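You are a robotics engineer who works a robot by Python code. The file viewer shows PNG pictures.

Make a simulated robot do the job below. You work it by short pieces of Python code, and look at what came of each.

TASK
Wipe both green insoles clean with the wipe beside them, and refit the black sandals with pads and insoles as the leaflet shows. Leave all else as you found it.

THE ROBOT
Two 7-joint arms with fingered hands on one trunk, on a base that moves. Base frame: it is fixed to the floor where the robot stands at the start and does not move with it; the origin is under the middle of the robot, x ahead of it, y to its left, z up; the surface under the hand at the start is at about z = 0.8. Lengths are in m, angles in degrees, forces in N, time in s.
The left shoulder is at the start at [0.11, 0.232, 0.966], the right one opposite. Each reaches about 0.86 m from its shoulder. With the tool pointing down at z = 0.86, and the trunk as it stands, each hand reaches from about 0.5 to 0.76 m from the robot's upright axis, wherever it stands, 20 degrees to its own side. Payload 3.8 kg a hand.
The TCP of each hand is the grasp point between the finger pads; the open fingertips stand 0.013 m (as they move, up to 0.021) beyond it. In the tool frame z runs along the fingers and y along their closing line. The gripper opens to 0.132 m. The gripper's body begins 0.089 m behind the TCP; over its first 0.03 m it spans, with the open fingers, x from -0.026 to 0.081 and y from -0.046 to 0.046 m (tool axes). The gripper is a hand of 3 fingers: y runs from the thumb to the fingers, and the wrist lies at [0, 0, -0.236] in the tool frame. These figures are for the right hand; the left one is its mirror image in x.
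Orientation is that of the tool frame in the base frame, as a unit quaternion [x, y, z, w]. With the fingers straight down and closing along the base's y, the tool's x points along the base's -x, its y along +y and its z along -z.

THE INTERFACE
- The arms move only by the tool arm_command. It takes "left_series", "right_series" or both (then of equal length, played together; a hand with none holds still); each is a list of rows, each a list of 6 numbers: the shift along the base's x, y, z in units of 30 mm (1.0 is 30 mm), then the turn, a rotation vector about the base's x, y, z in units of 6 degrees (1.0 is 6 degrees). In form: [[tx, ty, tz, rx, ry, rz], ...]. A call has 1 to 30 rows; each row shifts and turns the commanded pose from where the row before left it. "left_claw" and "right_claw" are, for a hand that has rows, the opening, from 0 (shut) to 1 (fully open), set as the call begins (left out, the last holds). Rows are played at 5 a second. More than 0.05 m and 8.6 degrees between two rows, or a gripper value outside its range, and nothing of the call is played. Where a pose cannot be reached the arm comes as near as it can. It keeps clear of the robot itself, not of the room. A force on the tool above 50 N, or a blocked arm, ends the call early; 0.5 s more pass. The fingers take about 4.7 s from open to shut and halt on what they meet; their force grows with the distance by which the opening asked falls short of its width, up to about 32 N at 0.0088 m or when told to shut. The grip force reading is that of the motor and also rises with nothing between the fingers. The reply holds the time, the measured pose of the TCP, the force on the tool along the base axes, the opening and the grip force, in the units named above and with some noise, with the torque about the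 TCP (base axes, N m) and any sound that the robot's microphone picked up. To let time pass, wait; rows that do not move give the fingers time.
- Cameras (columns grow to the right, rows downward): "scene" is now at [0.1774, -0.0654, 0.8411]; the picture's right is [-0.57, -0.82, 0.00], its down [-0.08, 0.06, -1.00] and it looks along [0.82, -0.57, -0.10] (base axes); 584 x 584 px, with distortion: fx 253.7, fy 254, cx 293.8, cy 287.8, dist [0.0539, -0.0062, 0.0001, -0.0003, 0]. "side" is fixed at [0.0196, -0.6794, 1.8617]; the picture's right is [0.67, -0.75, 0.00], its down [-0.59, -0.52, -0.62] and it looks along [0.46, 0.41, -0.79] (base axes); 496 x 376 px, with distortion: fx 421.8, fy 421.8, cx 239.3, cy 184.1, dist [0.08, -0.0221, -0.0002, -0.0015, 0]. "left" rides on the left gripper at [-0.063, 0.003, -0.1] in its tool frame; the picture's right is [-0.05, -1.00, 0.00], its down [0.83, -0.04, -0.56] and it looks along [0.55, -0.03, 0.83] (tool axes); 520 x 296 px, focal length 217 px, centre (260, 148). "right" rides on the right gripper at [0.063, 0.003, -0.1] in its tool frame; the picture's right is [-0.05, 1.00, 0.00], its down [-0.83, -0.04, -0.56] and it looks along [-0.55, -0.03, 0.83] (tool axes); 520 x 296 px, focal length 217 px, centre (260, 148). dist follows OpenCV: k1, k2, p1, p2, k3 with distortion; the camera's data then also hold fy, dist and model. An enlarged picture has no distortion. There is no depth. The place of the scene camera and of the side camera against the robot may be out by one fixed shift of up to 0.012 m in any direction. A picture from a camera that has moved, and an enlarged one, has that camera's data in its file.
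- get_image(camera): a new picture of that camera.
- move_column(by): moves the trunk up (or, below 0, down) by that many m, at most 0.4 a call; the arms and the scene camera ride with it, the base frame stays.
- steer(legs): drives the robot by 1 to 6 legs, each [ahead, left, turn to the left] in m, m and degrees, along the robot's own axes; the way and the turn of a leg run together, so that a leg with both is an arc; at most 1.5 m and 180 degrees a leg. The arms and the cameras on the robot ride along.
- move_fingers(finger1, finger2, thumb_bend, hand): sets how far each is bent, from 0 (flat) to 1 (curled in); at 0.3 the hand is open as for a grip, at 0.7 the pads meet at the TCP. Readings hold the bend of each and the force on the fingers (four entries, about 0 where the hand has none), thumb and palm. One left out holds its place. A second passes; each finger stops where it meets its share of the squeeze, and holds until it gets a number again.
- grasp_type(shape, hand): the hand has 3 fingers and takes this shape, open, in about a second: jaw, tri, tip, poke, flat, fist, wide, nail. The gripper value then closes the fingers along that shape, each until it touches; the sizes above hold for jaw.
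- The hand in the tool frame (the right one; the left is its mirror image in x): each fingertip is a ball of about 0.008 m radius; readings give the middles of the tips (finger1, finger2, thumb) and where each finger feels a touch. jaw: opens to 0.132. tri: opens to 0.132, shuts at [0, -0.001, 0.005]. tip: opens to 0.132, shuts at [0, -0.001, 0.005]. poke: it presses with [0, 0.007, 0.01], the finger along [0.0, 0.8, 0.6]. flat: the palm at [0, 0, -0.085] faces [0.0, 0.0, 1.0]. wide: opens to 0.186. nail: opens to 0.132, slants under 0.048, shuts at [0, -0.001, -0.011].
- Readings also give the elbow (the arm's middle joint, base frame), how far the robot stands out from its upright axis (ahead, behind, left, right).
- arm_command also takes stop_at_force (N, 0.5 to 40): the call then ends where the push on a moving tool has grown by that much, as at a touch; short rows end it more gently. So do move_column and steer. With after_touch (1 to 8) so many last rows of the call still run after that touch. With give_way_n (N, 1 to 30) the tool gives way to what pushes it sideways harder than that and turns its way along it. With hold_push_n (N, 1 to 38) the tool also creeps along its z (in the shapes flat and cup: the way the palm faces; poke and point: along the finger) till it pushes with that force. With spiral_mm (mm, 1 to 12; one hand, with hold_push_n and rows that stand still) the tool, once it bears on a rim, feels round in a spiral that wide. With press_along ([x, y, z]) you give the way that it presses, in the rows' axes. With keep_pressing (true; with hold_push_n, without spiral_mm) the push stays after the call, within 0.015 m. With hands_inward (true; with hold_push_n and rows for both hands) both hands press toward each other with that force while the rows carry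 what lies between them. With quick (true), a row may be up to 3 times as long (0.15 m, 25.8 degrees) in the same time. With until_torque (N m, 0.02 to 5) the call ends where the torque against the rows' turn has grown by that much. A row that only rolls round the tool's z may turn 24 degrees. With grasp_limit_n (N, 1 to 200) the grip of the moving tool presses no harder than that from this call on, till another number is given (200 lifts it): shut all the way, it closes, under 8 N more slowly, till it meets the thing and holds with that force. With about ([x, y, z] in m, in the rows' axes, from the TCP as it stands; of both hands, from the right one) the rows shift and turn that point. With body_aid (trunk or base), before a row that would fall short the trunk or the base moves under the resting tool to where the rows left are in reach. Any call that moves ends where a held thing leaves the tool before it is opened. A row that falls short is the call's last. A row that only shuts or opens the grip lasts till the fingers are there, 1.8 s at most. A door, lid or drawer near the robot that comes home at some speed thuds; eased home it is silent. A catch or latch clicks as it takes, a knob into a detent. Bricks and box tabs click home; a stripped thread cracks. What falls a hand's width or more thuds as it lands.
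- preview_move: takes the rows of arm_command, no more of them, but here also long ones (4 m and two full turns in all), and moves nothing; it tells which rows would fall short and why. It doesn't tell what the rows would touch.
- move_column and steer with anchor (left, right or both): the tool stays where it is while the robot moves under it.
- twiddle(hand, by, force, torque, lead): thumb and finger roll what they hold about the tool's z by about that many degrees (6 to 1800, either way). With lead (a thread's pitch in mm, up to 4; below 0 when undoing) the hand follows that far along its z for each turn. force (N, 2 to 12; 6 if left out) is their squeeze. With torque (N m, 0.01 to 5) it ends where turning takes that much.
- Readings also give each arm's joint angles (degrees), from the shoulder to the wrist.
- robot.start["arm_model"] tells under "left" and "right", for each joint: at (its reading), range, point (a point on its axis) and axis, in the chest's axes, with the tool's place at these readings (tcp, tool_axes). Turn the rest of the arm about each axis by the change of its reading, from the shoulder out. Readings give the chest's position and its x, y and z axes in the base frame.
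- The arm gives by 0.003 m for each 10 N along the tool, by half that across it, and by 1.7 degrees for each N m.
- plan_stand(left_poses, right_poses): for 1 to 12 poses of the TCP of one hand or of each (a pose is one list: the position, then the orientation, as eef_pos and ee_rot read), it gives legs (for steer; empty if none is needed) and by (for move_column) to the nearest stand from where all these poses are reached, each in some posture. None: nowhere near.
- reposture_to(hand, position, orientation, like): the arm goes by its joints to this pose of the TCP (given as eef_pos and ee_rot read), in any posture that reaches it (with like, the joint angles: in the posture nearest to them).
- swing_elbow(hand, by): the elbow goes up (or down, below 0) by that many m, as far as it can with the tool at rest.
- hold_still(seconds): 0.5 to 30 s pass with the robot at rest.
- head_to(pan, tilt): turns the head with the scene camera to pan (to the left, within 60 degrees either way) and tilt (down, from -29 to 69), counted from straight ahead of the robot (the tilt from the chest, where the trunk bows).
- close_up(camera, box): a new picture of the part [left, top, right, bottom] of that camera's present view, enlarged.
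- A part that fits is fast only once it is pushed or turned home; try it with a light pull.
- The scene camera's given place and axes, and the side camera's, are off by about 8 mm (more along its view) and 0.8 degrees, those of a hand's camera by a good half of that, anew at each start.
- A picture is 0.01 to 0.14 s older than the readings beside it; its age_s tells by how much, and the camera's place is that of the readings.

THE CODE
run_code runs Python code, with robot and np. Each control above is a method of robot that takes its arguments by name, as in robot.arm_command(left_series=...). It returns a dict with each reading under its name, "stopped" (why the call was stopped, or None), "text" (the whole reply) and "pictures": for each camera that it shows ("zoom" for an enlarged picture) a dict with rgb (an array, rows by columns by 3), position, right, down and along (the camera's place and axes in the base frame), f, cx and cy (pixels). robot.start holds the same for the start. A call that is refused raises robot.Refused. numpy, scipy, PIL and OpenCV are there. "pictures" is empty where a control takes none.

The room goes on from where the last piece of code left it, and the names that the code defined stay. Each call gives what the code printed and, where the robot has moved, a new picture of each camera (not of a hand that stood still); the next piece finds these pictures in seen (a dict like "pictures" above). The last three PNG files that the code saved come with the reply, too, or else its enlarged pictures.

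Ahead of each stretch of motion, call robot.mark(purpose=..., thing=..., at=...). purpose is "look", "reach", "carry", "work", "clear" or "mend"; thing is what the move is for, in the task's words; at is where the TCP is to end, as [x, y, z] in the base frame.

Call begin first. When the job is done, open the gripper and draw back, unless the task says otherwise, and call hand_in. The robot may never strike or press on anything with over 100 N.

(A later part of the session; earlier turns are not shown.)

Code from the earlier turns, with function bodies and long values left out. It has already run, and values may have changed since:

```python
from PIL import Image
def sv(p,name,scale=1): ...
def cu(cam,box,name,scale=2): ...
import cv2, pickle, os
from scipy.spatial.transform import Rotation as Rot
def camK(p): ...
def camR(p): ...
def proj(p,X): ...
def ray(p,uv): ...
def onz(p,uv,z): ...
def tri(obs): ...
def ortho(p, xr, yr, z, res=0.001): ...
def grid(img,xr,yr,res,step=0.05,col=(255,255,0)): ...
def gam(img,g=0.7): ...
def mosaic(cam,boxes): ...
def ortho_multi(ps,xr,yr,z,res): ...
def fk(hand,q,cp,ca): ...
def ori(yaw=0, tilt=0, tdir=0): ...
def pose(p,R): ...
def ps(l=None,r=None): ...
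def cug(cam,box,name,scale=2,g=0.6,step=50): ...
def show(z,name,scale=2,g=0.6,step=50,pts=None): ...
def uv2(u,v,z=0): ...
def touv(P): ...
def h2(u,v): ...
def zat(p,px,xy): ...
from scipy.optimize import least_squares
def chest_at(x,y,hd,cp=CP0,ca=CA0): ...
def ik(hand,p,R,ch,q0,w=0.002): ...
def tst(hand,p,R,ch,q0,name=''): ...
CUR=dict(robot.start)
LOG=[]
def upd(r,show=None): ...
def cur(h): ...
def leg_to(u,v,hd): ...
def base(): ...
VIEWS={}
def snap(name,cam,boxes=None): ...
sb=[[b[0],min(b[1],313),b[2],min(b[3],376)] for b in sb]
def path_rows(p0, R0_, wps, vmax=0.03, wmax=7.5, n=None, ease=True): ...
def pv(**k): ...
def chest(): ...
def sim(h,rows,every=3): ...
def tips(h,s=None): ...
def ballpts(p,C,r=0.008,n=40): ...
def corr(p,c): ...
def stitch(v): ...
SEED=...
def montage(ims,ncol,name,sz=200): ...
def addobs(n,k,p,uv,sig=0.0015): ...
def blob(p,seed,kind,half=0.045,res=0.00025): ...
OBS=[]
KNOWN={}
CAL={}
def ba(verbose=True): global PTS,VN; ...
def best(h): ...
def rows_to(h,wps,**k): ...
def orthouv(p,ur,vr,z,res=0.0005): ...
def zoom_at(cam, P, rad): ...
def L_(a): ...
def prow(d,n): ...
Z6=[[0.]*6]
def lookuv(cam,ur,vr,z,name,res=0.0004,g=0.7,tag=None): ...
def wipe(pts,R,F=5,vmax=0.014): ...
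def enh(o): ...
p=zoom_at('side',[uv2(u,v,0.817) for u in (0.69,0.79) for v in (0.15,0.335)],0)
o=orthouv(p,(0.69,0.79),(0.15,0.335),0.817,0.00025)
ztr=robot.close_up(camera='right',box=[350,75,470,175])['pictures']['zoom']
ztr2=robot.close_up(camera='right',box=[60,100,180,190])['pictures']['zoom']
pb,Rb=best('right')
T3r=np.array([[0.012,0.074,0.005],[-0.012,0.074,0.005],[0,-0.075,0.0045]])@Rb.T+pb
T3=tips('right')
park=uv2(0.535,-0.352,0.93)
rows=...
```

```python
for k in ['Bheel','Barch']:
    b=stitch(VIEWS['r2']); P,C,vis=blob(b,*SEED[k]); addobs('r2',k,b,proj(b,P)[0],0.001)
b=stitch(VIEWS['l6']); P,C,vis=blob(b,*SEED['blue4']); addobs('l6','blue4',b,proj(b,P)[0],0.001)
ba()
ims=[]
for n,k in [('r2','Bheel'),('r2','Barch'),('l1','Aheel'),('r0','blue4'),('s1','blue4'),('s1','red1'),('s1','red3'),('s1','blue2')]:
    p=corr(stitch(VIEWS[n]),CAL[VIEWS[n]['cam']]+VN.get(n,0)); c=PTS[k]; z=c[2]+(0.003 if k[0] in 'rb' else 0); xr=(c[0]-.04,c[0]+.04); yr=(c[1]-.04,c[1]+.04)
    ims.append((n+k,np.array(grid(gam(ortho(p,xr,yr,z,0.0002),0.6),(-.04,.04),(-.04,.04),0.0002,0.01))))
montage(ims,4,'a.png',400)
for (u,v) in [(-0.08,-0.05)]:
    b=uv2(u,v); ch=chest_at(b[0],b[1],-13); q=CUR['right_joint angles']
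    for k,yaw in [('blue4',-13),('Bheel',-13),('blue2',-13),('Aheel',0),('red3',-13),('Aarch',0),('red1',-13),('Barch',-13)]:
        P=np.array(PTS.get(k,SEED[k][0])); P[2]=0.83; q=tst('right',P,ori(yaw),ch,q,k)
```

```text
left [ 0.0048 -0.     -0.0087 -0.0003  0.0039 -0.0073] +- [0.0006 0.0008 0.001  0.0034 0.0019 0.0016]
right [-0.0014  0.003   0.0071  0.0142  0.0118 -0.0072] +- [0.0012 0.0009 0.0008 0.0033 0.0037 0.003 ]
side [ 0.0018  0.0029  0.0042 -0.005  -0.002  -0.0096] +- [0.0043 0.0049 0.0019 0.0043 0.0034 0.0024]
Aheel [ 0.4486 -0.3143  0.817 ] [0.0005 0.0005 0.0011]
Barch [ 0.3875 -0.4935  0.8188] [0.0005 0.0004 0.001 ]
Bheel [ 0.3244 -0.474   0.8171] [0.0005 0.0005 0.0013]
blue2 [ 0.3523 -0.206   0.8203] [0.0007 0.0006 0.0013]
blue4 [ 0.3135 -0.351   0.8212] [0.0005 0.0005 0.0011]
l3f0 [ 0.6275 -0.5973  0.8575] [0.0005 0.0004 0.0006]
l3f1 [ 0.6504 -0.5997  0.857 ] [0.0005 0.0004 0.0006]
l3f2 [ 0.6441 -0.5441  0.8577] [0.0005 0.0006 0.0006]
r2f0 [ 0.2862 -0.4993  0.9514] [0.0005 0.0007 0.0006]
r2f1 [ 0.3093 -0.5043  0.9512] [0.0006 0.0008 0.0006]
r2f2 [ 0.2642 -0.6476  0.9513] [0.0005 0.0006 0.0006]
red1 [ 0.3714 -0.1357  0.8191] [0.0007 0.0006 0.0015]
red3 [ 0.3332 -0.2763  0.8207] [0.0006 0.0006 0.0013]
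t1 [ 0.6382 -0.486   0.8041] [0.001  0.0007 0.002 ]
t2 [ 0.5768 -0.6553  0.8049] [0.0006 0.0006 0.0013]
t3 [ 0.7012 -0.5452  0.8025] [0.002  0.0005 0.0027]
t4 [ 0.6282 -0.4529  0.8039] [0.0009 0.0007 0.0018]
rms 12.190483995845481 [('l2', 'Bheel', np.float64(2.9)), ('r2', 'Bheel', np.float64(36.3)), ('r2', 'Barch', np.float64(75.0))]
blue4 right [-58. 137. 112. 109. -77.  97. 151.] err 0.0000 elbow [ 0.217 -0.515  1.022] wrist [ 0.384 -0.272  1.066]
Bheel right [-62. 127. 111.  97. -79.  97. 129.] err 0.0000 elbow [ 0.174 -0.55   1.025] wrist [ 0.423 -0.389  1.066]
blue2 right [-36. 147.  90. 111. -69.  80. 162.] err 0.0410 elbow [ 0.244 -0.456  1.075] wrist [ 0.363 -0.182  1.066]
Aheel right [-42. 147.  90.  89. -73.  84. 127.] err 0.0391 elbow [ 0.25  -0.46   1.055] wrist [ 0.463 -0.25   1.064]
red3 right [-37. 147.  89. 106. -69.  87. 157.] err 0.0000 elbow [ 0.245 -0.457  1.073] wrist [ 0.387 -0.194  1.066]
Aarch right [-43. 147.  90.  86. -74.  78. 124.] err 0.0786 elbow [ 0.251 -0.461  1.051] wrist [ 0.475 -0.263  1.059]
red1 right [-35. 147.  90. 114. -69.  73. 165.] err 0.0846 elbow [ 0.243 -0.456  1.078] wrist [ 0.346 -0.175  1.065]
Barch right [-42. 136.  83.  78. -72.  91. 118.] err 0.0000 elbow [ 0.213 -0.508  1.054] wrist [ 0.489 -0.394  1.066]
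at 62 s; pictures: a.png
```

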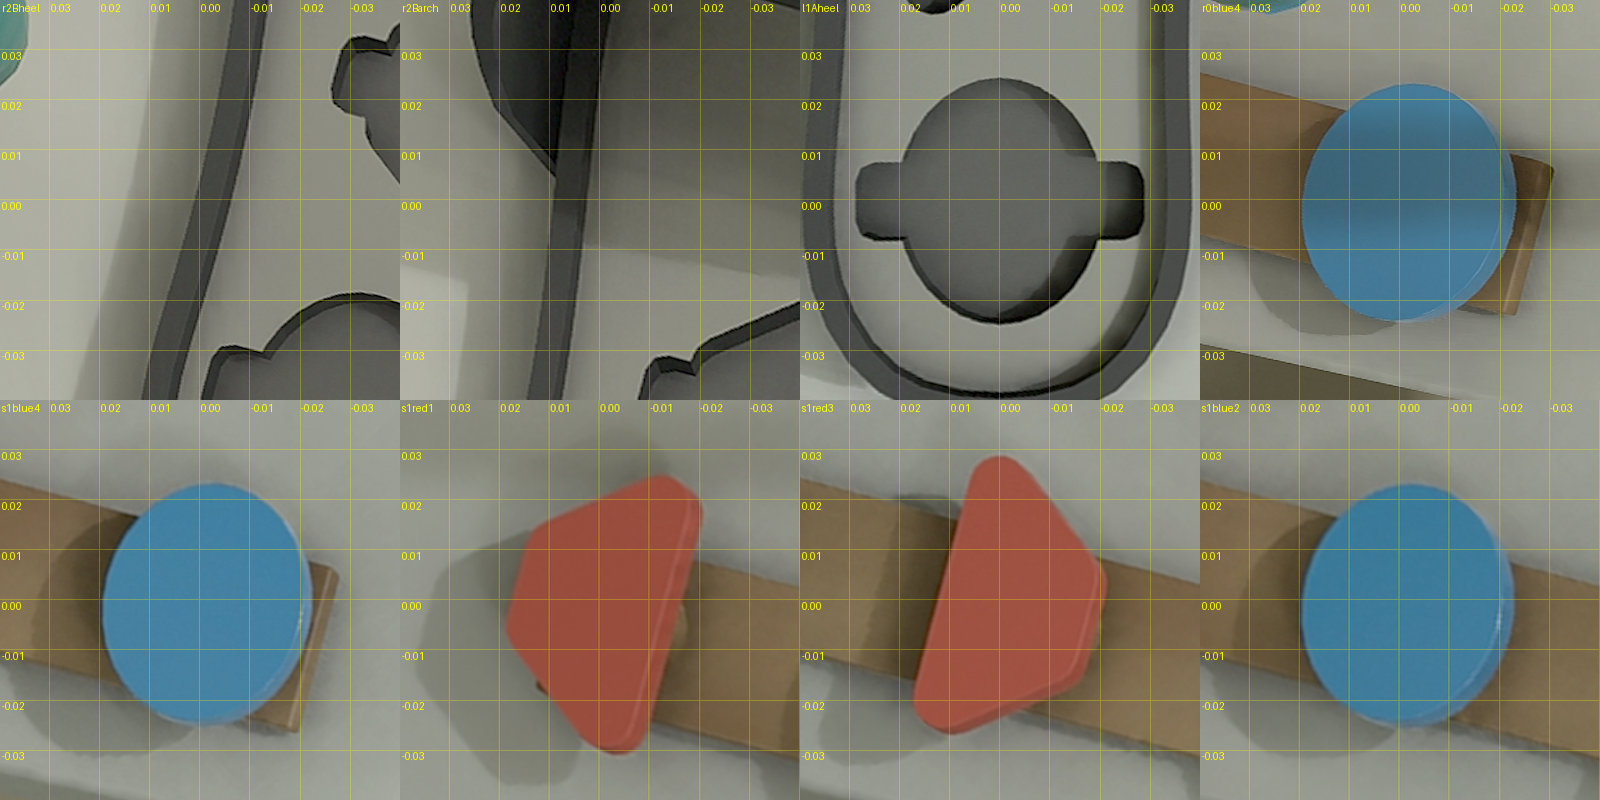

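```python
OBS[:]=[o for o in OBS if not (o[0]=='r2' and o[1] in('Bheel','Barch'))]
ba(False)
snap('s2','side',sb)
ur=(0.3,0.86);vr=(-0.58,0.1)
a=gam(orthouv(corr(stitch(VIEWS['s1']),CAL['side']),ur,vr,0.819,0.0007),0.6); b=gam(orthouv(corr(stitch(VIEWS['s2']),CAL['side']),ur,vr,0.819,0.0007),0.6)
grid(a,ur,vr,0.0007).save('a.png'); grid(b,ur,vr,0.0007).save('b.png')
for l in LOG[1:4]: print({k:v for k,v in l.items() if k not in robot.start}, l['time'])
```

```text
left [ 0.0048 -0.0003 -0.0092 -0.0028  0.0011 -0.0061] +- [0.0006 0.0008 0.0009 0.0033 0.0019 0.0015]
right [ 0.      0.0013  0.0073  0.0044  0.004  -0.0021] +- [0.0009 0.0008 0.0007 0.0033 0.0035 0.003 ]
side [-0.0049  0.0023  0.0043 -0.0045  0.0039 -0.007 ] +- [0.0043 0.0049 0.0019 0.0043 0.0035 0.0022]
rms 0.4517499016847892 []
{} 4.3
{"left joints allow a turn about the tool's z of": [320.0, -20.0]} 10.0
{"left joints allow a turn about the tool's z of": [330.0, -20.0], 'stopped in row 11 (left hand)': "the force on the tool changed by as much as was asked; the commanded pose now lies on the row's line, as far along as the tool got"} 12.9
at 62 s; pictures: a.png, b.png
```

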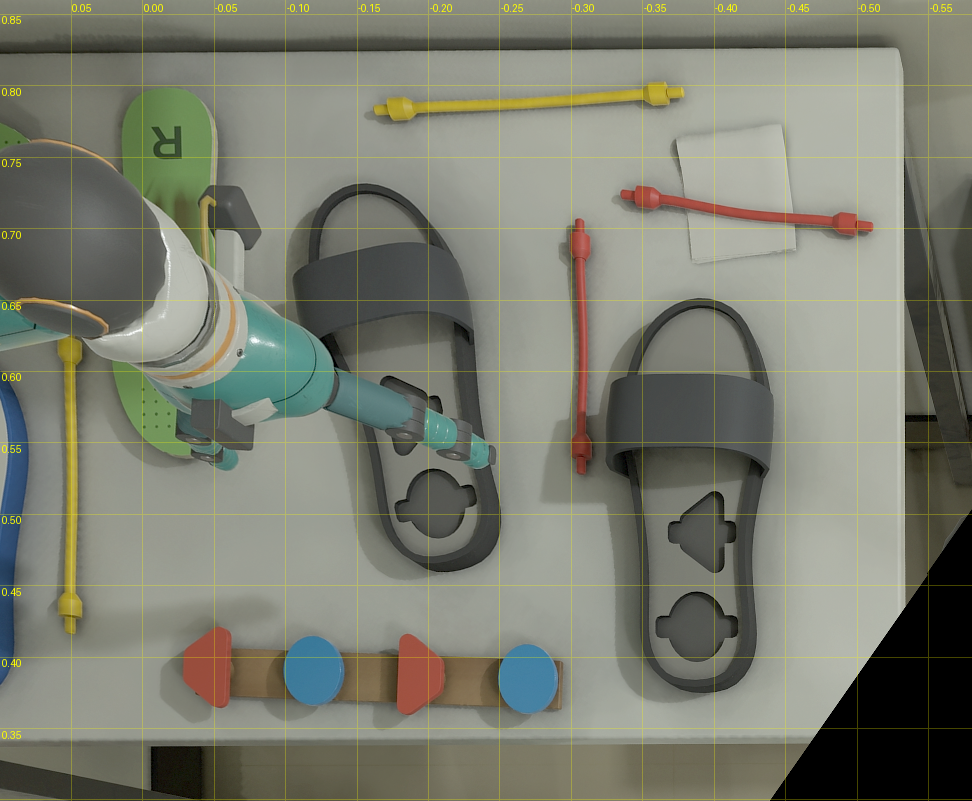

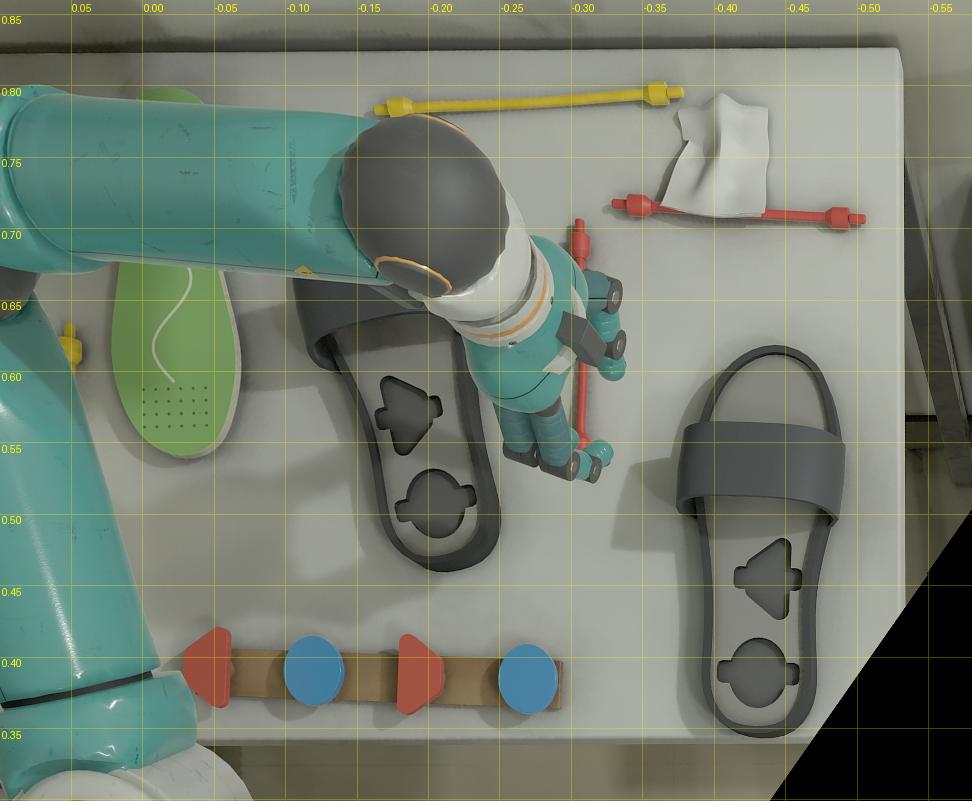

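```python
SEED['Bheel2']=(L_(uv2(0.389,-0.431,0.818)),'dark'); SEED['Barch2']=(L_(uv2(0.455,-0.44,0.818)),'dark'); SEED['Aarch']=(L_(uv2(0.571,-0.184,0.818)),'dark')
def obs_blob(n,k,sig):
    b=stitch(VIEWS[n]); bc=corr(b,CAL[VIEWS[n]['cam']]); sd=PTS.get(k,SEED[k][0]); P,C,vis=blob(bc,sd,SEED[k][1]); addobs(n,k,b,proj(bc,P)[0],sig); return (n+k,vis)
ims=[obs_blob('s2',k,0.0004) for k in ('Bheel2','Barch2','Aheel')]+[obs_blob('r2',k,0.001) for k in ('Bheel2','Barch2')]
ba(False); print({k:touv(PTS[k]) for k in SEED if k in PTS})
P=PTS['blue4']
robot.mark(purpose='reach',thing='blue pad',at=[float(P[0]),float(P[1]),0.828])
r=upd(robot.steer(legs=[leg_to(-0.09,-0.52,-13)]),['left']); print(base())
r=upd(robot.head_to(pan=24,tilt=5.6))
snap('l7','left')
rows=rows_to('left',[(np.array([P[0],P[1],0.862]),ori(166.5))],wmax=8); pv(left=rows); sim('left',rows,4)
montage(ims,5,'a.png',150)
```

```text
left [ 0.0048 -0.0002 -0.0093 -0.0024  0.0011 -0.0061] +- [0.0006 0.0008 0.0009 0.0033 0.0019 0.0015]
right [ 0.0001  0.0015  0.0073  0.0049  0.0033 -0.0024] +- [0.0009 0.0008 0.0007 0.0032 0.0033 0.0029]
side [-0.0046  0.0013  0.005  -0.0054  0.0038 -0.0068] +- [0.0041 0.0048 0.0017 0.0042 0.0032 0.0022]
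rms 0.43393204247773254 []
{'red1': array([ 0.3933, -0.0479,  0.8211]), 'blue2': array([ 0.3903, -0.1205,  0.8217]), 'red3': array([ 0.3874, -0.1932,  0.8214]), 'blue4': array([ 0.3846, -0.2703,  0.8221]), 'Aheel': array([ 0.5079, -0.2044,  0.8183]), 'Bheel': array([ 0.422 , -0.3869,  0.8182]), 'Barch': array([ 0.4879, -0.3923,  0.8184]), 'Bheel2': array([ 0.3896, -0.4302,  0.8193]), 'Barch2': array([ 0.4556, -0.4384,  0.8188])}
t=64.6 stopped=None
 left pos [ 0.2552 -0.5102  0.9287] uv [ 0.3634 -0.4397] F [-0.3, 0.1, -0.4] M [0.01, 0.01, 0.01] w 0.0361 ff [0.1, 0.0, 0.0, 0.0, 0.1, 0.0] elbow [ 0.286 -0.163  1.088] q [142.7, 59.6, -71.1, 104.6, -64.3, 101.9, 80.9]
(array([-0.09  , -0.5231]), -12.7)
t=66.3 stopped=None
every row is in reach
left fingertips at the last pose, as now bent (base frame): [[0.297, -0.372, 0.857], [0.32, -0.377, 0.857], [0.321, -0.323, 0.858]]
0 [ 0.363 -0.434  0.927] [143.  61. -72. 105. -64. 102.  84.] err 0.0000 elbow [ 0.285 -0.154  1.091] wrist [ 0.362 -0.434  1.163]
4 [ 0.37  -0.377  0.904] [141.  71. -76. 110. -65.  99. 107.] err 0.0000 elbow [ 0.258 -0.106  1.083] wrist [ 0.37  -0.377  1.141]
8 [ 0.378 -0.32   0.882] [140.  80. -80. 113. -67.  97. 129.] err 0.0000 elbow [ 0.227 -0.066  1.073] wrist [ 0.378 -0.32   1.118]
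12 [ 0.384 -0.27   0.862] [138.  87. -83. 113. -69.  95. 146.] err 0.0000 elbow [ 0.199 -0.038  1.064] wrist [ 0.385 -0.271  1.099]
at 66 s; pictures: scene, right, left, side, a.png
```

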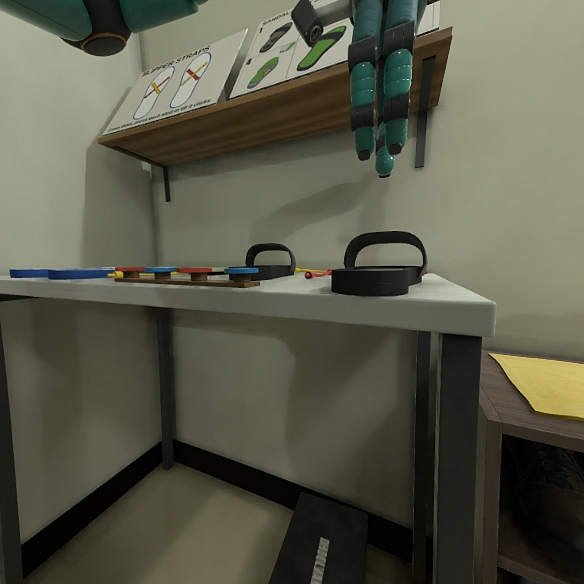

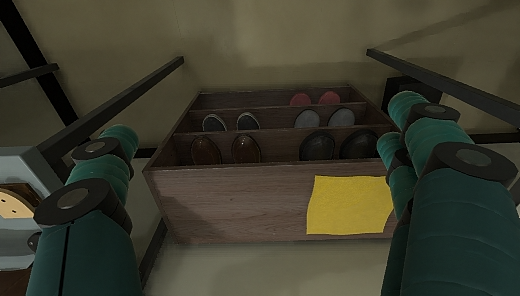

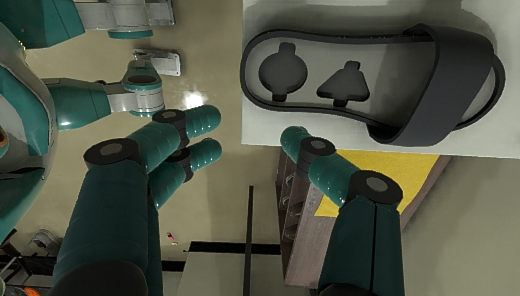

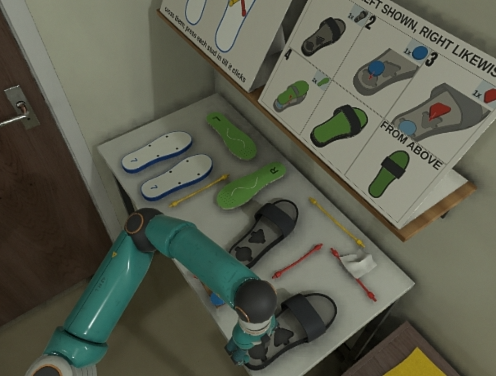

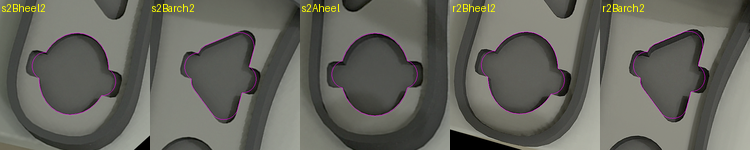

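```python
cug('scene',[215,0,455,110],'c.png')
ims=[obs_blob('l7',k,0.001) for k in ('Bheel2','Barch2')]
r=upd(robot.arm_command(left_series=rows,left_claw=0.39),['left'])
snap('l8','left')
ur=(0.33,0.62);vr=(-0.50,-0.10)
grid(gam(orthouv(corr(stitch(VIEWS['l8']),CAL['left']),ur,vr,0.8245,0.0003),0.7),ur,vr,0.0003,0.02).save('a.png')
print(CUR['left_fingertips'])
```

```text
t=69.4 stopped=None
 left pos [ 0.315  -0.3488  0.8618] uv [ 0.3854 -0.269 ] F [-0.3, 0.6, 0.2] M [-0.03, 0.01, 0.01] w 0.0515 ff [0.1, 0.0, 0.0, 0.0, 0.0, 0.1] elbow [ 0.196 -0.037  1.06 ] q [136.7, 87.2, -81.5, 113.4, -69.7, 95.1, 145.9]
 extra {"left joints allow a turn about the tool's z of": [320.0, -20.0]}
[[-0.0112, 0.0327, 0.0044], [0.0115, 0.0342, 0.0053], [0.0003, -0.0353, 0.0042]]
at 69 s; pictures: scene, left, side, c.png, a.png
```

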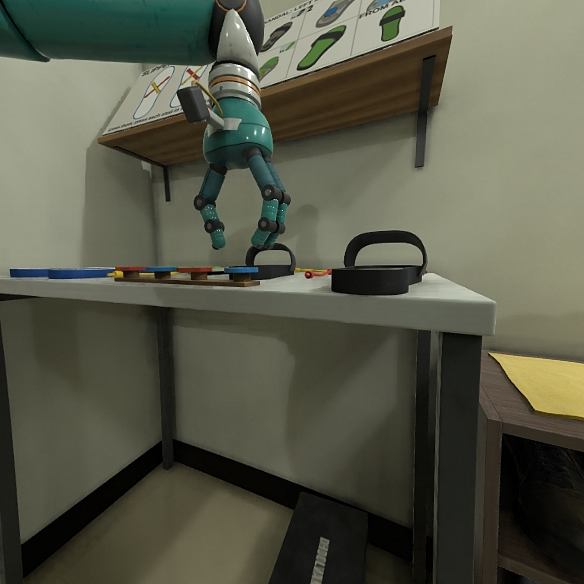

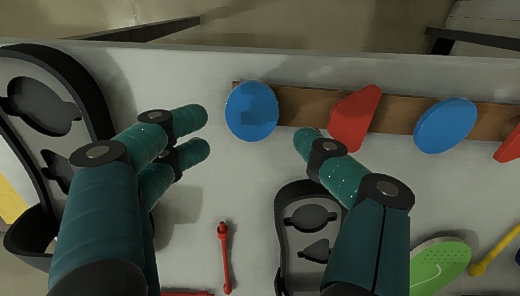

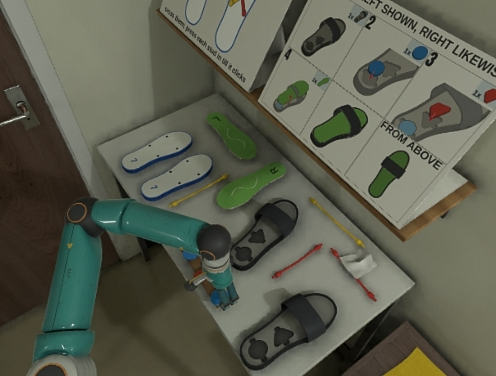

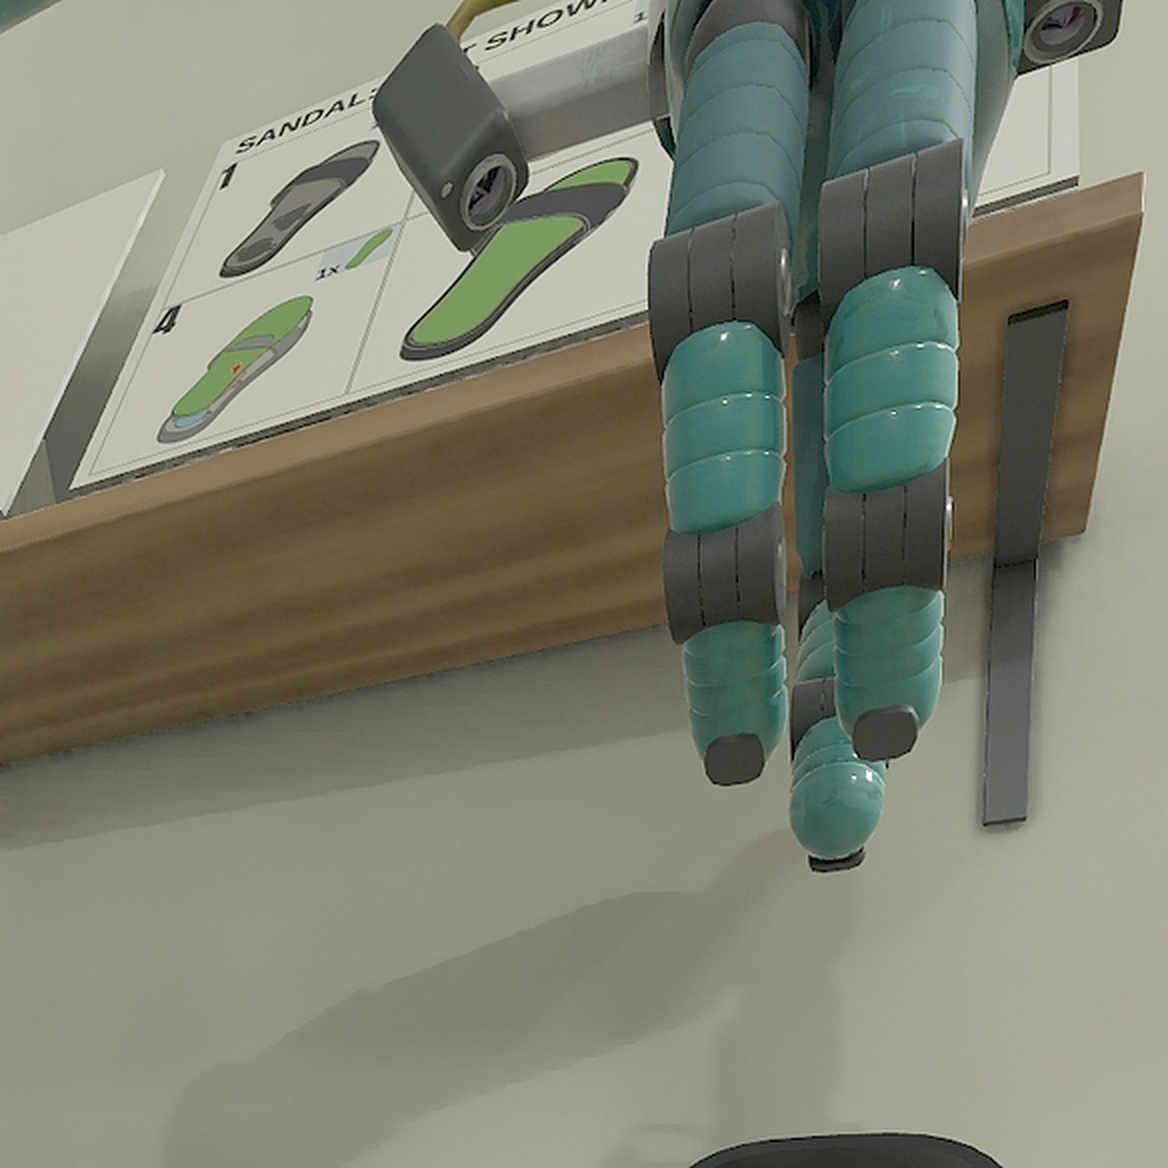

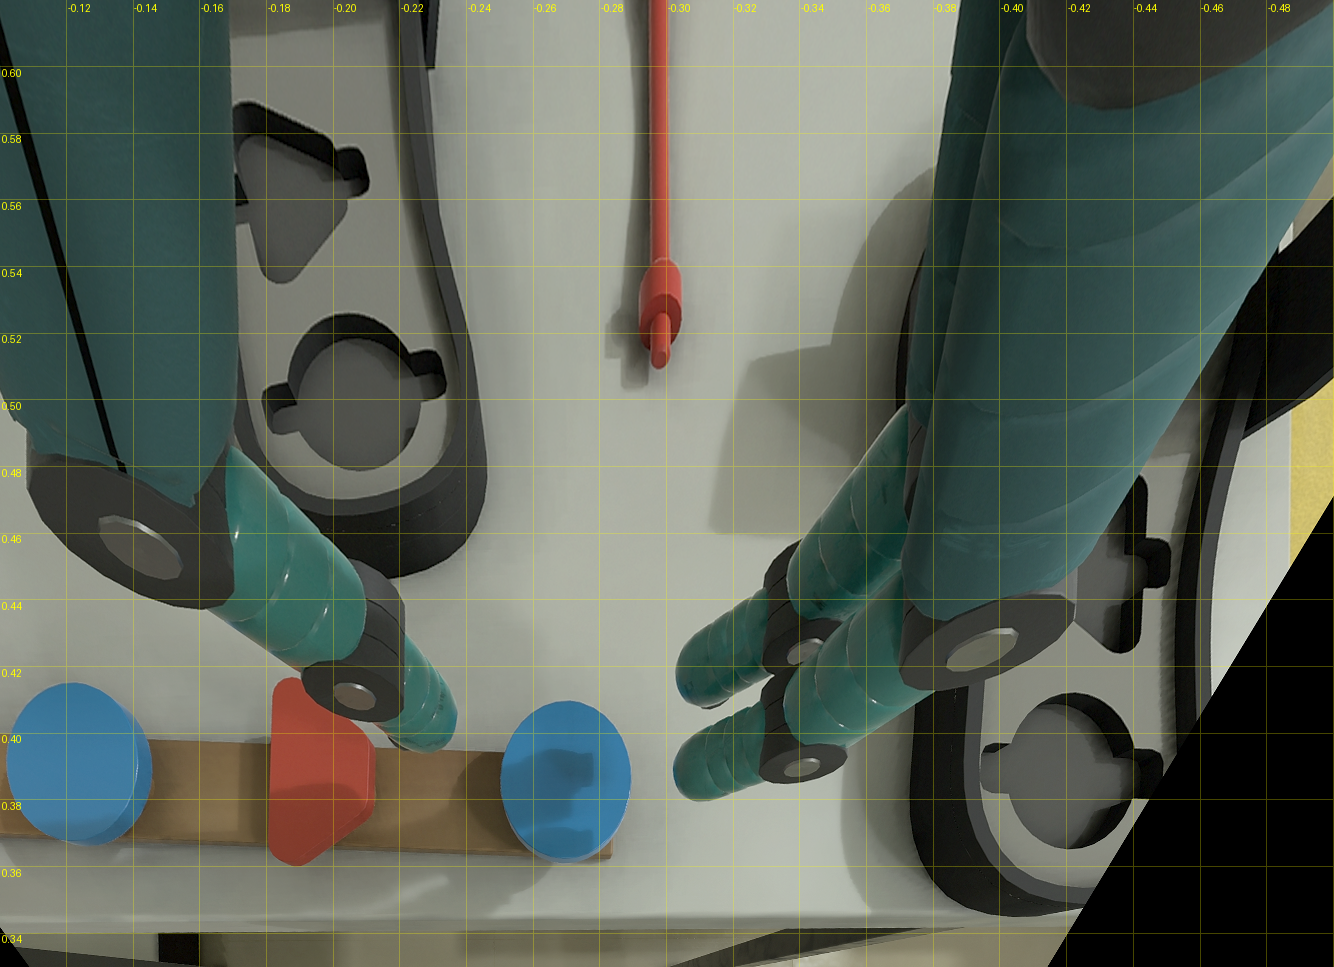

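```python
ims=[obs_blob('l8',k,0.0012) for k in ('blue4','blue2','Aheel','Bheel2')]
ba(False); print({k:touv(PTS[k]) for k in SEED if k in PTS})
zs=cug('scene',[192,205,292,305],'a.png')
show(zs,'a.png',2,0.6,pts=ballpts(zs,tips('left'),n=16))
print(best('left')[0],tips('left'))
```

```text
left [ 0.0047 -0.0006 -0.01   -0.0017  0.0013 -0.005 ] +- [0.0005 0.0007 0.0008 0.0025 0.0016 0.0013]
right [ 0.0002  0.0015  0.0076  0.0033  0.0035 -0.0002] +- [0.0009 0.0008 0.0007 0.0029 0.0033 0.0025]
side [-0.0018  0.0014  0.0063 -0.005   0.0022 -0.0047] +- [0.0035 0.0045 0.0015 0.004  0.0029 0.0018]
rms 0.4741927983481567 []
{'red1': array([ 0.3943, -0.0477,  0.8213]), 'blue2': array([ 0.3912, -0.1204,  0.8217]), 'red3': array([ 0.3883, -0.193 ,  0.8218]), 'blue4': array([ 0.3854, -0.27  ,  0.8226]), 'Aheel': array([ 0.5087, -0.2043,  0.8187]), 'Bheel': array([ 0.4226, -0.3866,  0.8183]), 'Barch': array([ 0.4885, -0.3922,  0.8187]), 'Bheel2': array([ 0.3907, -0.4294,  0.8175]), 'Barch2': array([ 0.4566, -0.4379,  0.8176])}
[ 0.3149 -0.3488  0.8622] [[ 0.2964 -0.3779  0.8573]
 [ 0.3181 -0.3847  0.8564]
 [ 0.3236 -0.3146  0.8577]]
at 69 s; pictures: a.png
```

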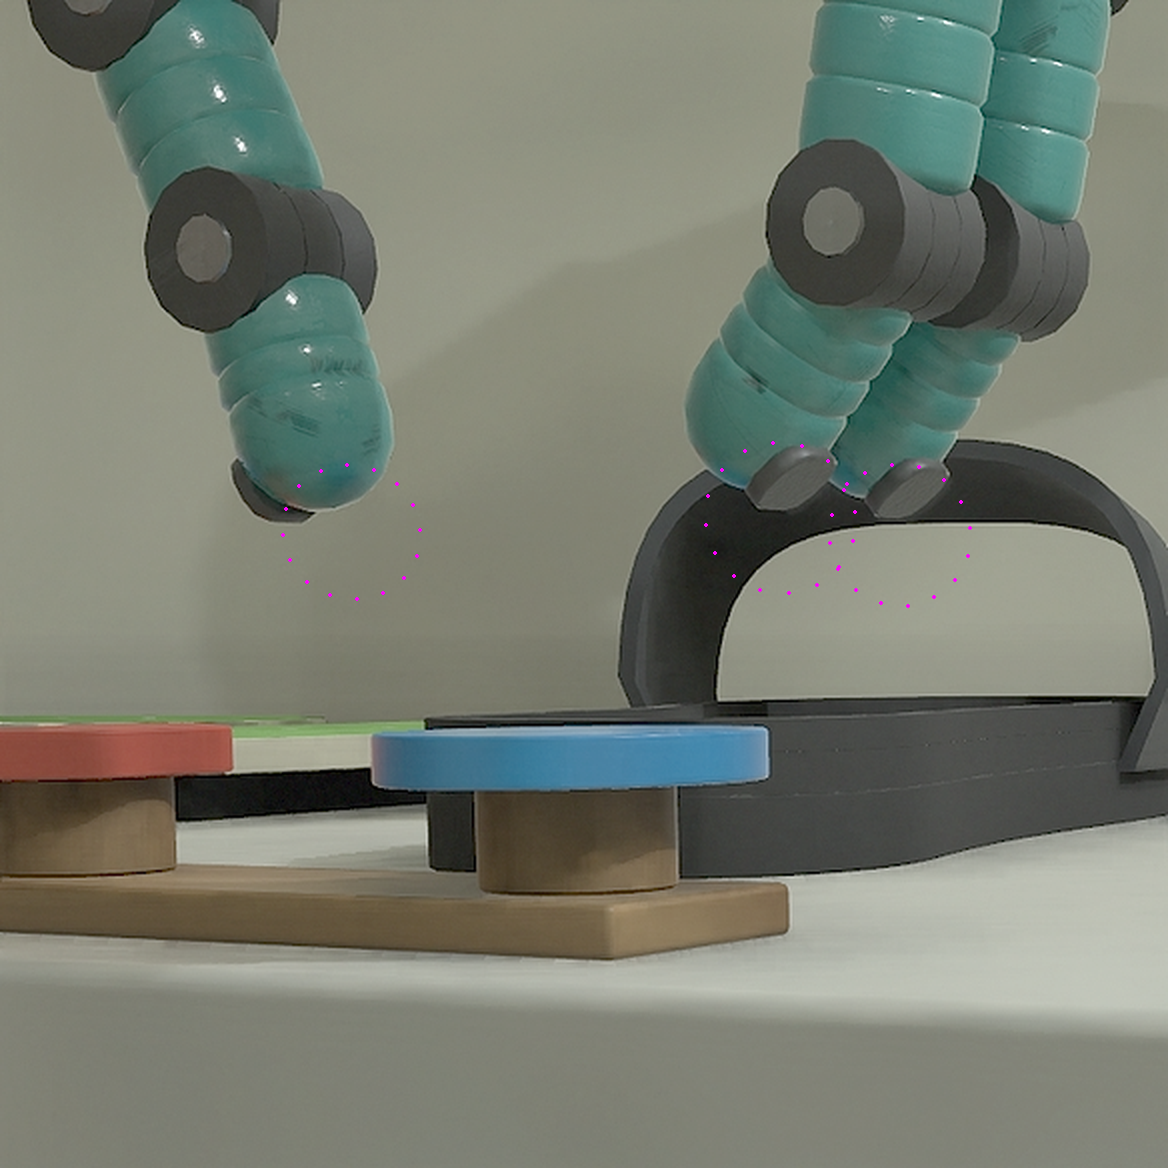

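```python
def go(wps,vmax=0.03,wmax=8,hold=0,n=None,**k):
    rows=rows_to('left',wps,vmax=vmax,wmax=wmax,n=n)+Z6*hold
    r=robot.arm_command(left_series=rows,**k); upd(r,['left']); p,R=best('left')
    print('  err',(p-wps[-1][0]).round(4),np.degrees(Rot.from_matrix(R@wps[-1][1].T).as_rotvec()).round(2)); return r
G=uv2(0.3856,-0.269,0.8272)
r=go([(G,ori(166.5))],vmax=0.012)
r=upd(robot.arm_command(left_series=Z6,left_claw=0,grasp_limit_n=8),['left']); print(CUR['left_fingertips'],CUR['left_finger_force'])
zs=cug('scene',[192,215,292,315],'a.png')
zp=zoom_at('left',G,0.035); show(zp,'b.png',2,0.7)
```

```text
t=70.7 stopped=None
 left pos [ 0.3153 -0.3499  0.8264] uv [ 0.3859 -0.27  ] F [0.9, -1.1, 0.2] M [0.02, -0.03, -0.02] w 0.0515 ff [0.0, 0.1, 0.1, 0.1, 0.0, 0.1] elbow [ 0.2   -0.037  1.053] q [134.5, 87.4, -84.9, 115.8, -72.6, 89.9, 146.8]
 extra {"left joints allow a turn about the tool's z of": [320.0, -20.0]}
  err [-0.0002 -0.0006 -0.0001] [ 0.01 -0.15  0.21]
t=72.0 stopped=None
 left pos [ 0.3153 -0.3499  0.8265] uv [ 0.3859 -0.27  ] F [0.2, 0.5, -0.2] M [0.0, 0.01, 0.03] w 0.0346 ff [3.7, 3.5, 0.0, 0.0, 7.3, 0.1] elbow [ 0.2   -0.034  1.055] q [134.5, 87.4, -84.9, 115.8, -72.6, 89.9, 146.8]
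 extra {'left_mean force': [0.14, 0.07, 0.14], 'left_touch': [[-0.0099, 0.019, 0.0043], [0.009, 0.0203, 0.0041], [0.0, -0.0182, 0.0047]], 'right_mean force': [0.14, -0.07, 0.07], "left joints allow a turn about the tool's z of": [320.0, -20.0]}
[[-0.0116, 0.0248, 0.0046], [0.0118, 0.0256, 0.0047], [-0.0001, -0.0254, 0.0048]] 8.1
at 72 s; pictures: scene, left, side, a.png, b.png
```

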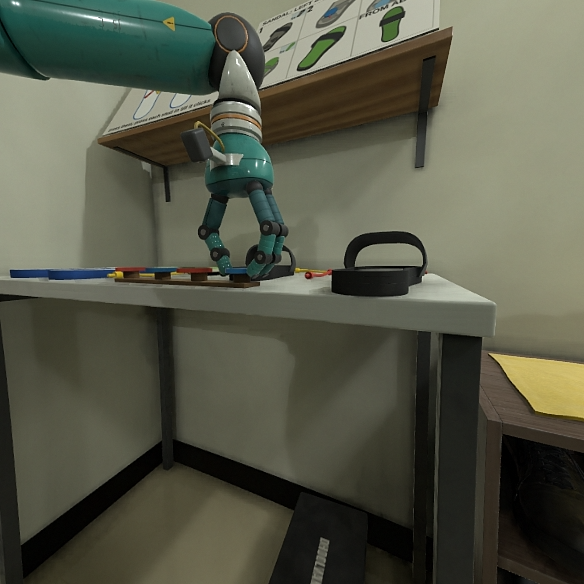

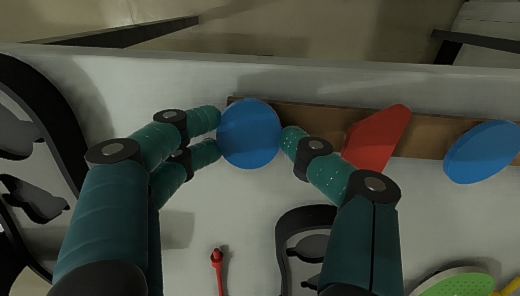

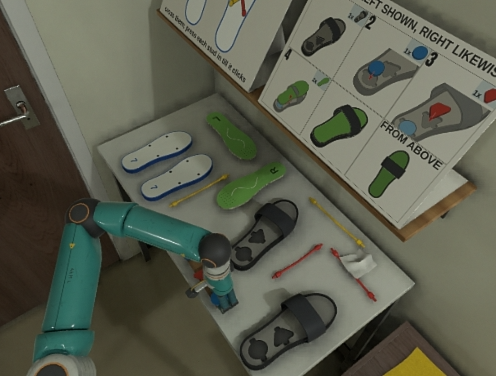

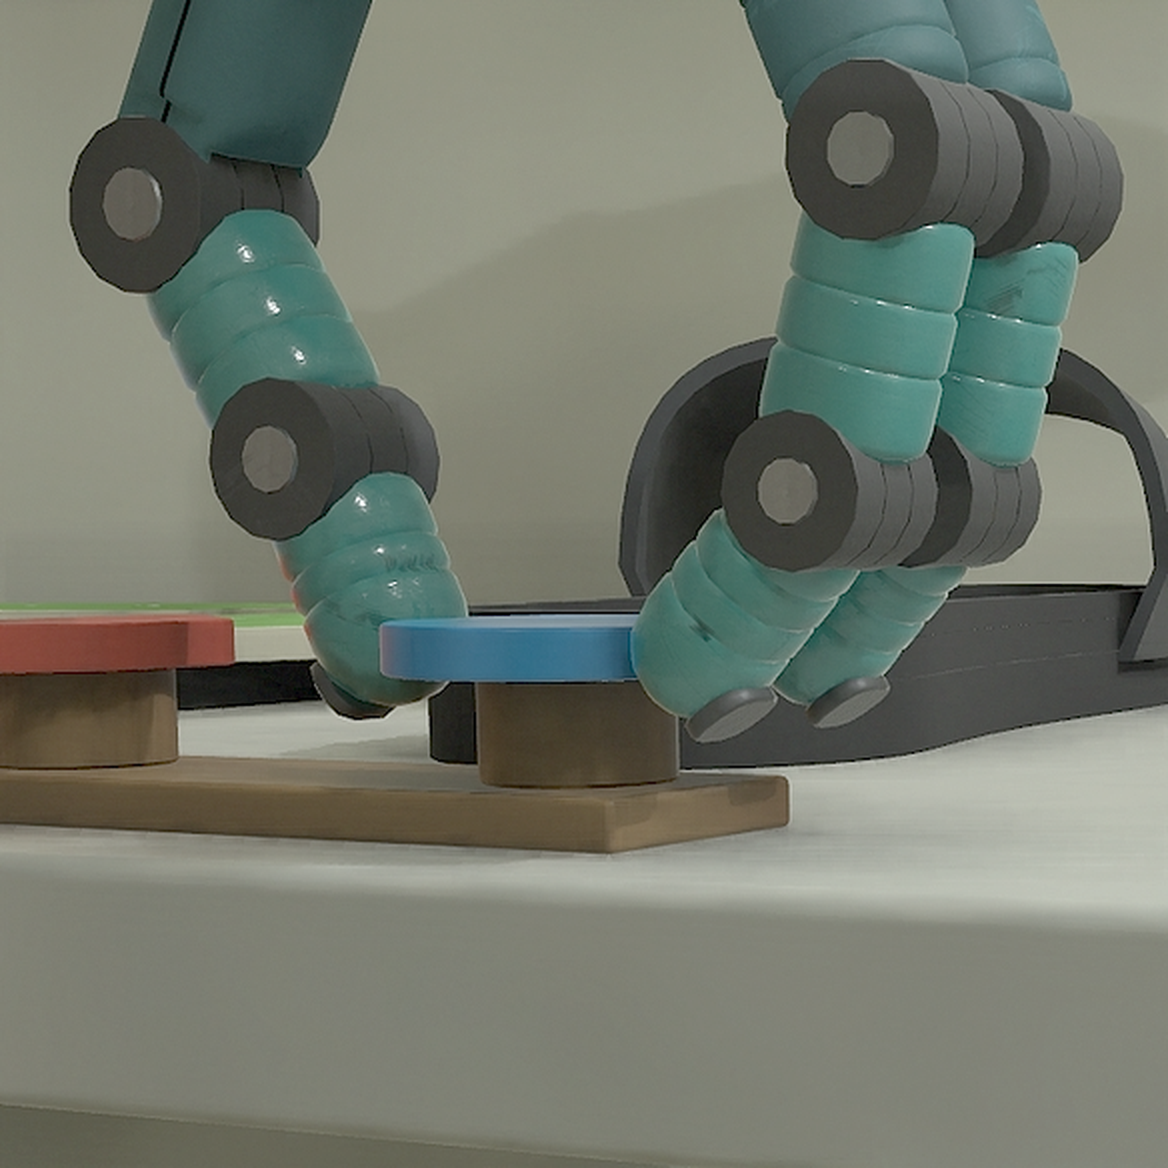

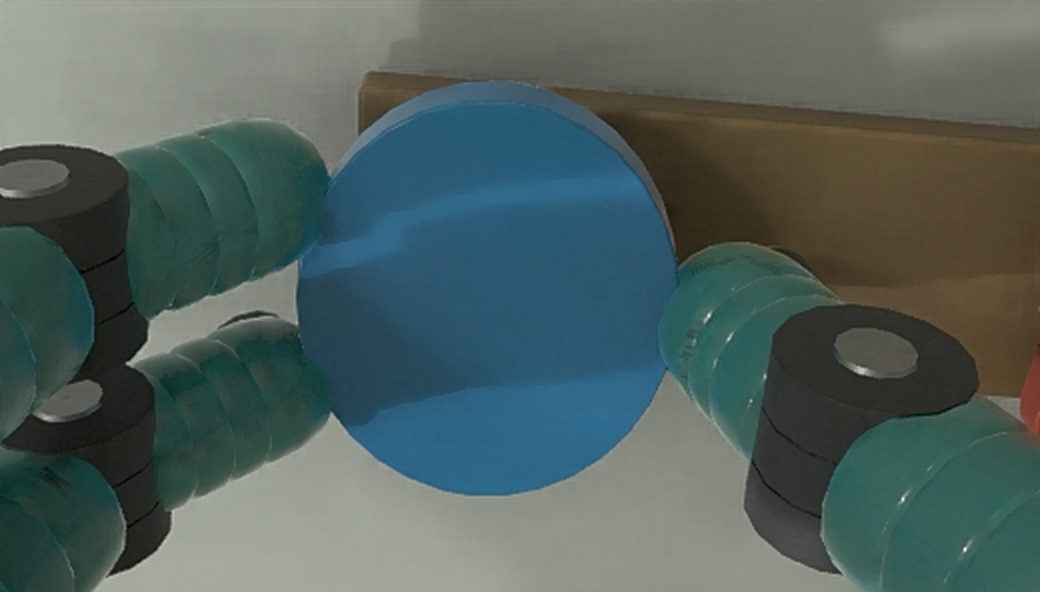

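```python
from scipy.ndimage import map_coordinates, gaussian_filter1d
def ell(par,n=72):
    a,b=par; t=np.linspace(0,2*np.pi,n,endpoint=False); P=np.c_[a*np.cos(t),b*np.sin(t)]; N=np.c_[np.cos(t)/a,np.sin(t)/b]; return P,N/np.linalg.norm(N,axis=1,keepdims=True)
def trap(par):
    l,s,h,rr=par   # corner centres (+-l,+h) long side at +y, (+-s,-h)
    C=np.array([[l,h],[-l,h],[-s,-h],[s,-h]]); P=[];N=[]
    ns=[np.array([(C[(i+1)%4]-C[i])[1],-(C[(i+1)%4]-C[i])[0]]) for i in range(4)]; ns=[a/np.linalg.norm(a) for a in ns]
    for i,m in enumerate([20,14,7,14]):
        a0=np.arctan2(*ns[i-1][::-1]); a1=np.arctan2(*ns[i][::-1]); a1=a0+(a1-a0)%(2*np.pi)
        for a in np.linspace(a0,a1,8 if i<2 else 4)[1:-1]: n=np.array([np.cos(a),np.sin(a)]); P.append(C[i]+rr*n); N.append(n)
        for t in np.linspace(0,1,m): P.append(C[i]+(C[(i+1)%4]-C[i])*t+rr*ns[i]); N.append(ns[i])
    return np.array(P),np.array(N)
def chan(img,kind):
    f=img.astype(np.float32)+3
    if kind=='blue': return (f[:,:,2]-f[:,:,0])/f.sum(2)
    if kind=='red': return (f[:,:,0]-2*f[:,:,1]+f[:,:,2])/f.sum(2)
    if kind=='green': return (f[:,:,1]-f[:,:,2])/f.sum(2)
    if kind=='dark': return -np.sqrt(f.mean(2))/10
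    if kind=='light': return np.sqrt(f.mean(2))/10
def R2(t): t=np.radians(t); return np.array([[np.cos(t),-np.sin(t)],[np.sin(t),np.cos(t)]])
def fit(p,shape,par,x0,ztop,zbot,kind,free=False,keep=None,rng=(0.004,0.002,0.0012),grow=0.,half=0.04,vres=0.0002):
    ch=chan(p['rgb'],kind); x=np.r_[x0,grow]; par=np.array(par,float); cam=np.array(p['position'])
    for rg in rng:
        P,N=shape(par); k=np.ones(len(P),bool) if keep is None else keep(P)
        Nw=N@R2(x[2]).T; Pw=P@R2(x[2]).T+x[:2]+Nw*x[3]; z=np.where(((cam[:2]-Pw)*Nw).sum(1)>0,zbot,ztop)
        s=np.arange(-rg,rg,0.00005); Q=Pw[:,None,:]+Nw[:,None,:]*s[None,:,None]; Q3=np.dstack([Q,np.repeat(z[:,None],len(s),1)]).reshape(-1,3); uv=proj(p,Q3)
        val=map_coordinates(ch,[uv[:,1],uv[:,0]],order=1,cval=np.nan).reshape(len(P),-1); k=k&~np.isnan(val).any(1)
        g=-gaussian_filter1d(np.nan_to_num(val),5,axis=1,order=1); j=g.argmax(1); stg=g.max(1); k=k&(stg>0.35*np.median(stg[k])); E=Pw+Nw*s[j][:,None]
        def f(y):
            P,N=shape(y[4:] if free else par); Nw=N@R2(y[2]).T; return np.r_[(((E-P@R2(y[2]).T-y[:2])*Nw).sum(1)-y[3])[k],y[3]*(10 if free else 0)]
        so=least_squares(f,np.r_[x,par] if free else x,loss='cauchy',f_scale=0.0002 if rg<0.003 else 0.0006,x_scale=np.r_[.001,.001,1,.001,[.001]*(len(par) if free else 0)]); x=so.x[:4]
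        if free: par=so.x[4:]
    P,N=shape(par); Pw=(P+N*x[3])@R2(x[2]).T+x[:2]; c=Pw.mean(0); xr=(c[0]-half,c[0]+half); yr=(c[1]-half,c[1]+half); o=gam(ortho(p,xr,yr,ztop,vres),0.6).copy()
    for q,kk in zip(Pw,k): cv2.circle(o,(int(round((yr[1]-q[1])/vres)),int(round((xr[1]-q[0])/vres))),1,(255,255,0) if kk else (255,0,255),-1)
    print('fit',kind,'xy',x[:2].round(4),'uv',touv([x[0],x[1],0])[:2].round(4),'ang %.2f grow %.4f'%(x[2],x[3]),'n',k.sum(),'mad %.5f'%np.median(abs(so.fun)),par.round(4) if free else '')
    return x[:3],par,o
nonotch=lambda P: abs(P[:,0])>0.010
ims=[]
xb,PB,o=fit(zp,ell,(0.0235,0.0195),[0.3148,-0.3498,-13],0.824,0.818,'blue',True); ims.append(('pad',o))
def calview(n): return corr(stitch(VIEWS[n]),CAL[VIEWS[n]['cam']]+VN.get(n,0))
for n in ('s2','r2','l7'):
    x,_,o=fit(calview(n),ell,PB,[*PTS['Bheel2'][:2],-14],0.818,0.818,'dark',keep=nonotch,grow=0.001); ims.append((n,o))
x,PT,o=fit(calview('s2'),trap,(0.023,0.008,0.0095,0.005),[*PTS['red3'][:2],-13],0.824,0.818,'red',True); ims.append(('red3',o))
x,_,o=fit(calview('s2'),trap,PT,[*PTS['red1'][:2],167],0.824,0.818,'red',True); ims.append(('red1',o))
for n in ('s2','r2','l7'):
    x,_,o=fit(calview(n),trap,PT,[*PTS['Barch2'][:2],166],0.818,0.818,'dark',keep=nonotch,grow=0.001); ims.append((n,o))
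x,_,o=fit(calview('s2'),trap,PT,[*SEED['Aarch'][0][:2],0],0.818,0.818,'dark',keep=nonotch,grow=0.001); ims.append(('A',o))
x,_,o=fit(calview('s2'),ell,PB,[*PTS['Aheel'][:2],0],0.818,0.818,'dark',keep=nonotch,grow=0.001); ims.append(('A',o))
montage(ims,4,'a.png',330)
```

```text
fit blue xy [ 0.3141 -0.3511] uv [ 0.385  -0.2714] ang -14.66 grow 0.0000 n 59 mad 0.00005 [0.0236 0.0196]
fit dark xy [ 0.2838 -0.5064] uv [ 0.3905 -0.4296] ang -15.84 grow 0.0011 n 50 mad 0.00004 
fit dark xy [ 0.2839 -0.5064] uv [ 0.3906 -0.4295] ang -15.40 grow 0.0011 n 50 mad 0.00004 
fit dark xy [ 0.284  -0.5061] uv [ 0.3906 -0.4292] ang -15.67 grow 0.0010 n 50 mad 0.00004 
fit red xy [ 0.3346 -0.2771] uv [ 0.3884 -0.1948] ang -15.48 grow 0.0000 n 71 mad 0.00008 [0.0212 0.0078 0.0089 0.0063]
fit red xy [ 0.3736 -0.133 ] uv [ 0.394  -0.0455] ang 165.14 grow 0.0000 n 71 mad 0.00010 [0.0209 0.0075 0.0085 0.0064]
fit dark xy [ 0.3466 -0.5278] uv [ 0.4564 -0.4363] ang 164.57 grow 0.0008 n 54 mad 0.00009 
fit dark xy [ 0.3467 -0.5277] uv [ 0.4565 -0.4362] ang 164.61 grow 0.0008 n 54 mad 0.00010 
fit dark xy [ 0.3466 -0.5274] uv [ 0.4563 -0.436 ] ang 164.57 grow 0.0007 n 54 mad 0.00009 
fit dark xy [ 0.5162 -0.3094] uv [ 0.5726 -0.1854] ang -0.03 grow 0.0007 n 54 mad 0.00009 
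fit dark xy [ 0.4502 -0.3133] uv [ 0.5091 -0.204 ] ang -0.38 grow 0.0010 n 50 mad 0.00005
at 72 s; pictures: a.png
```

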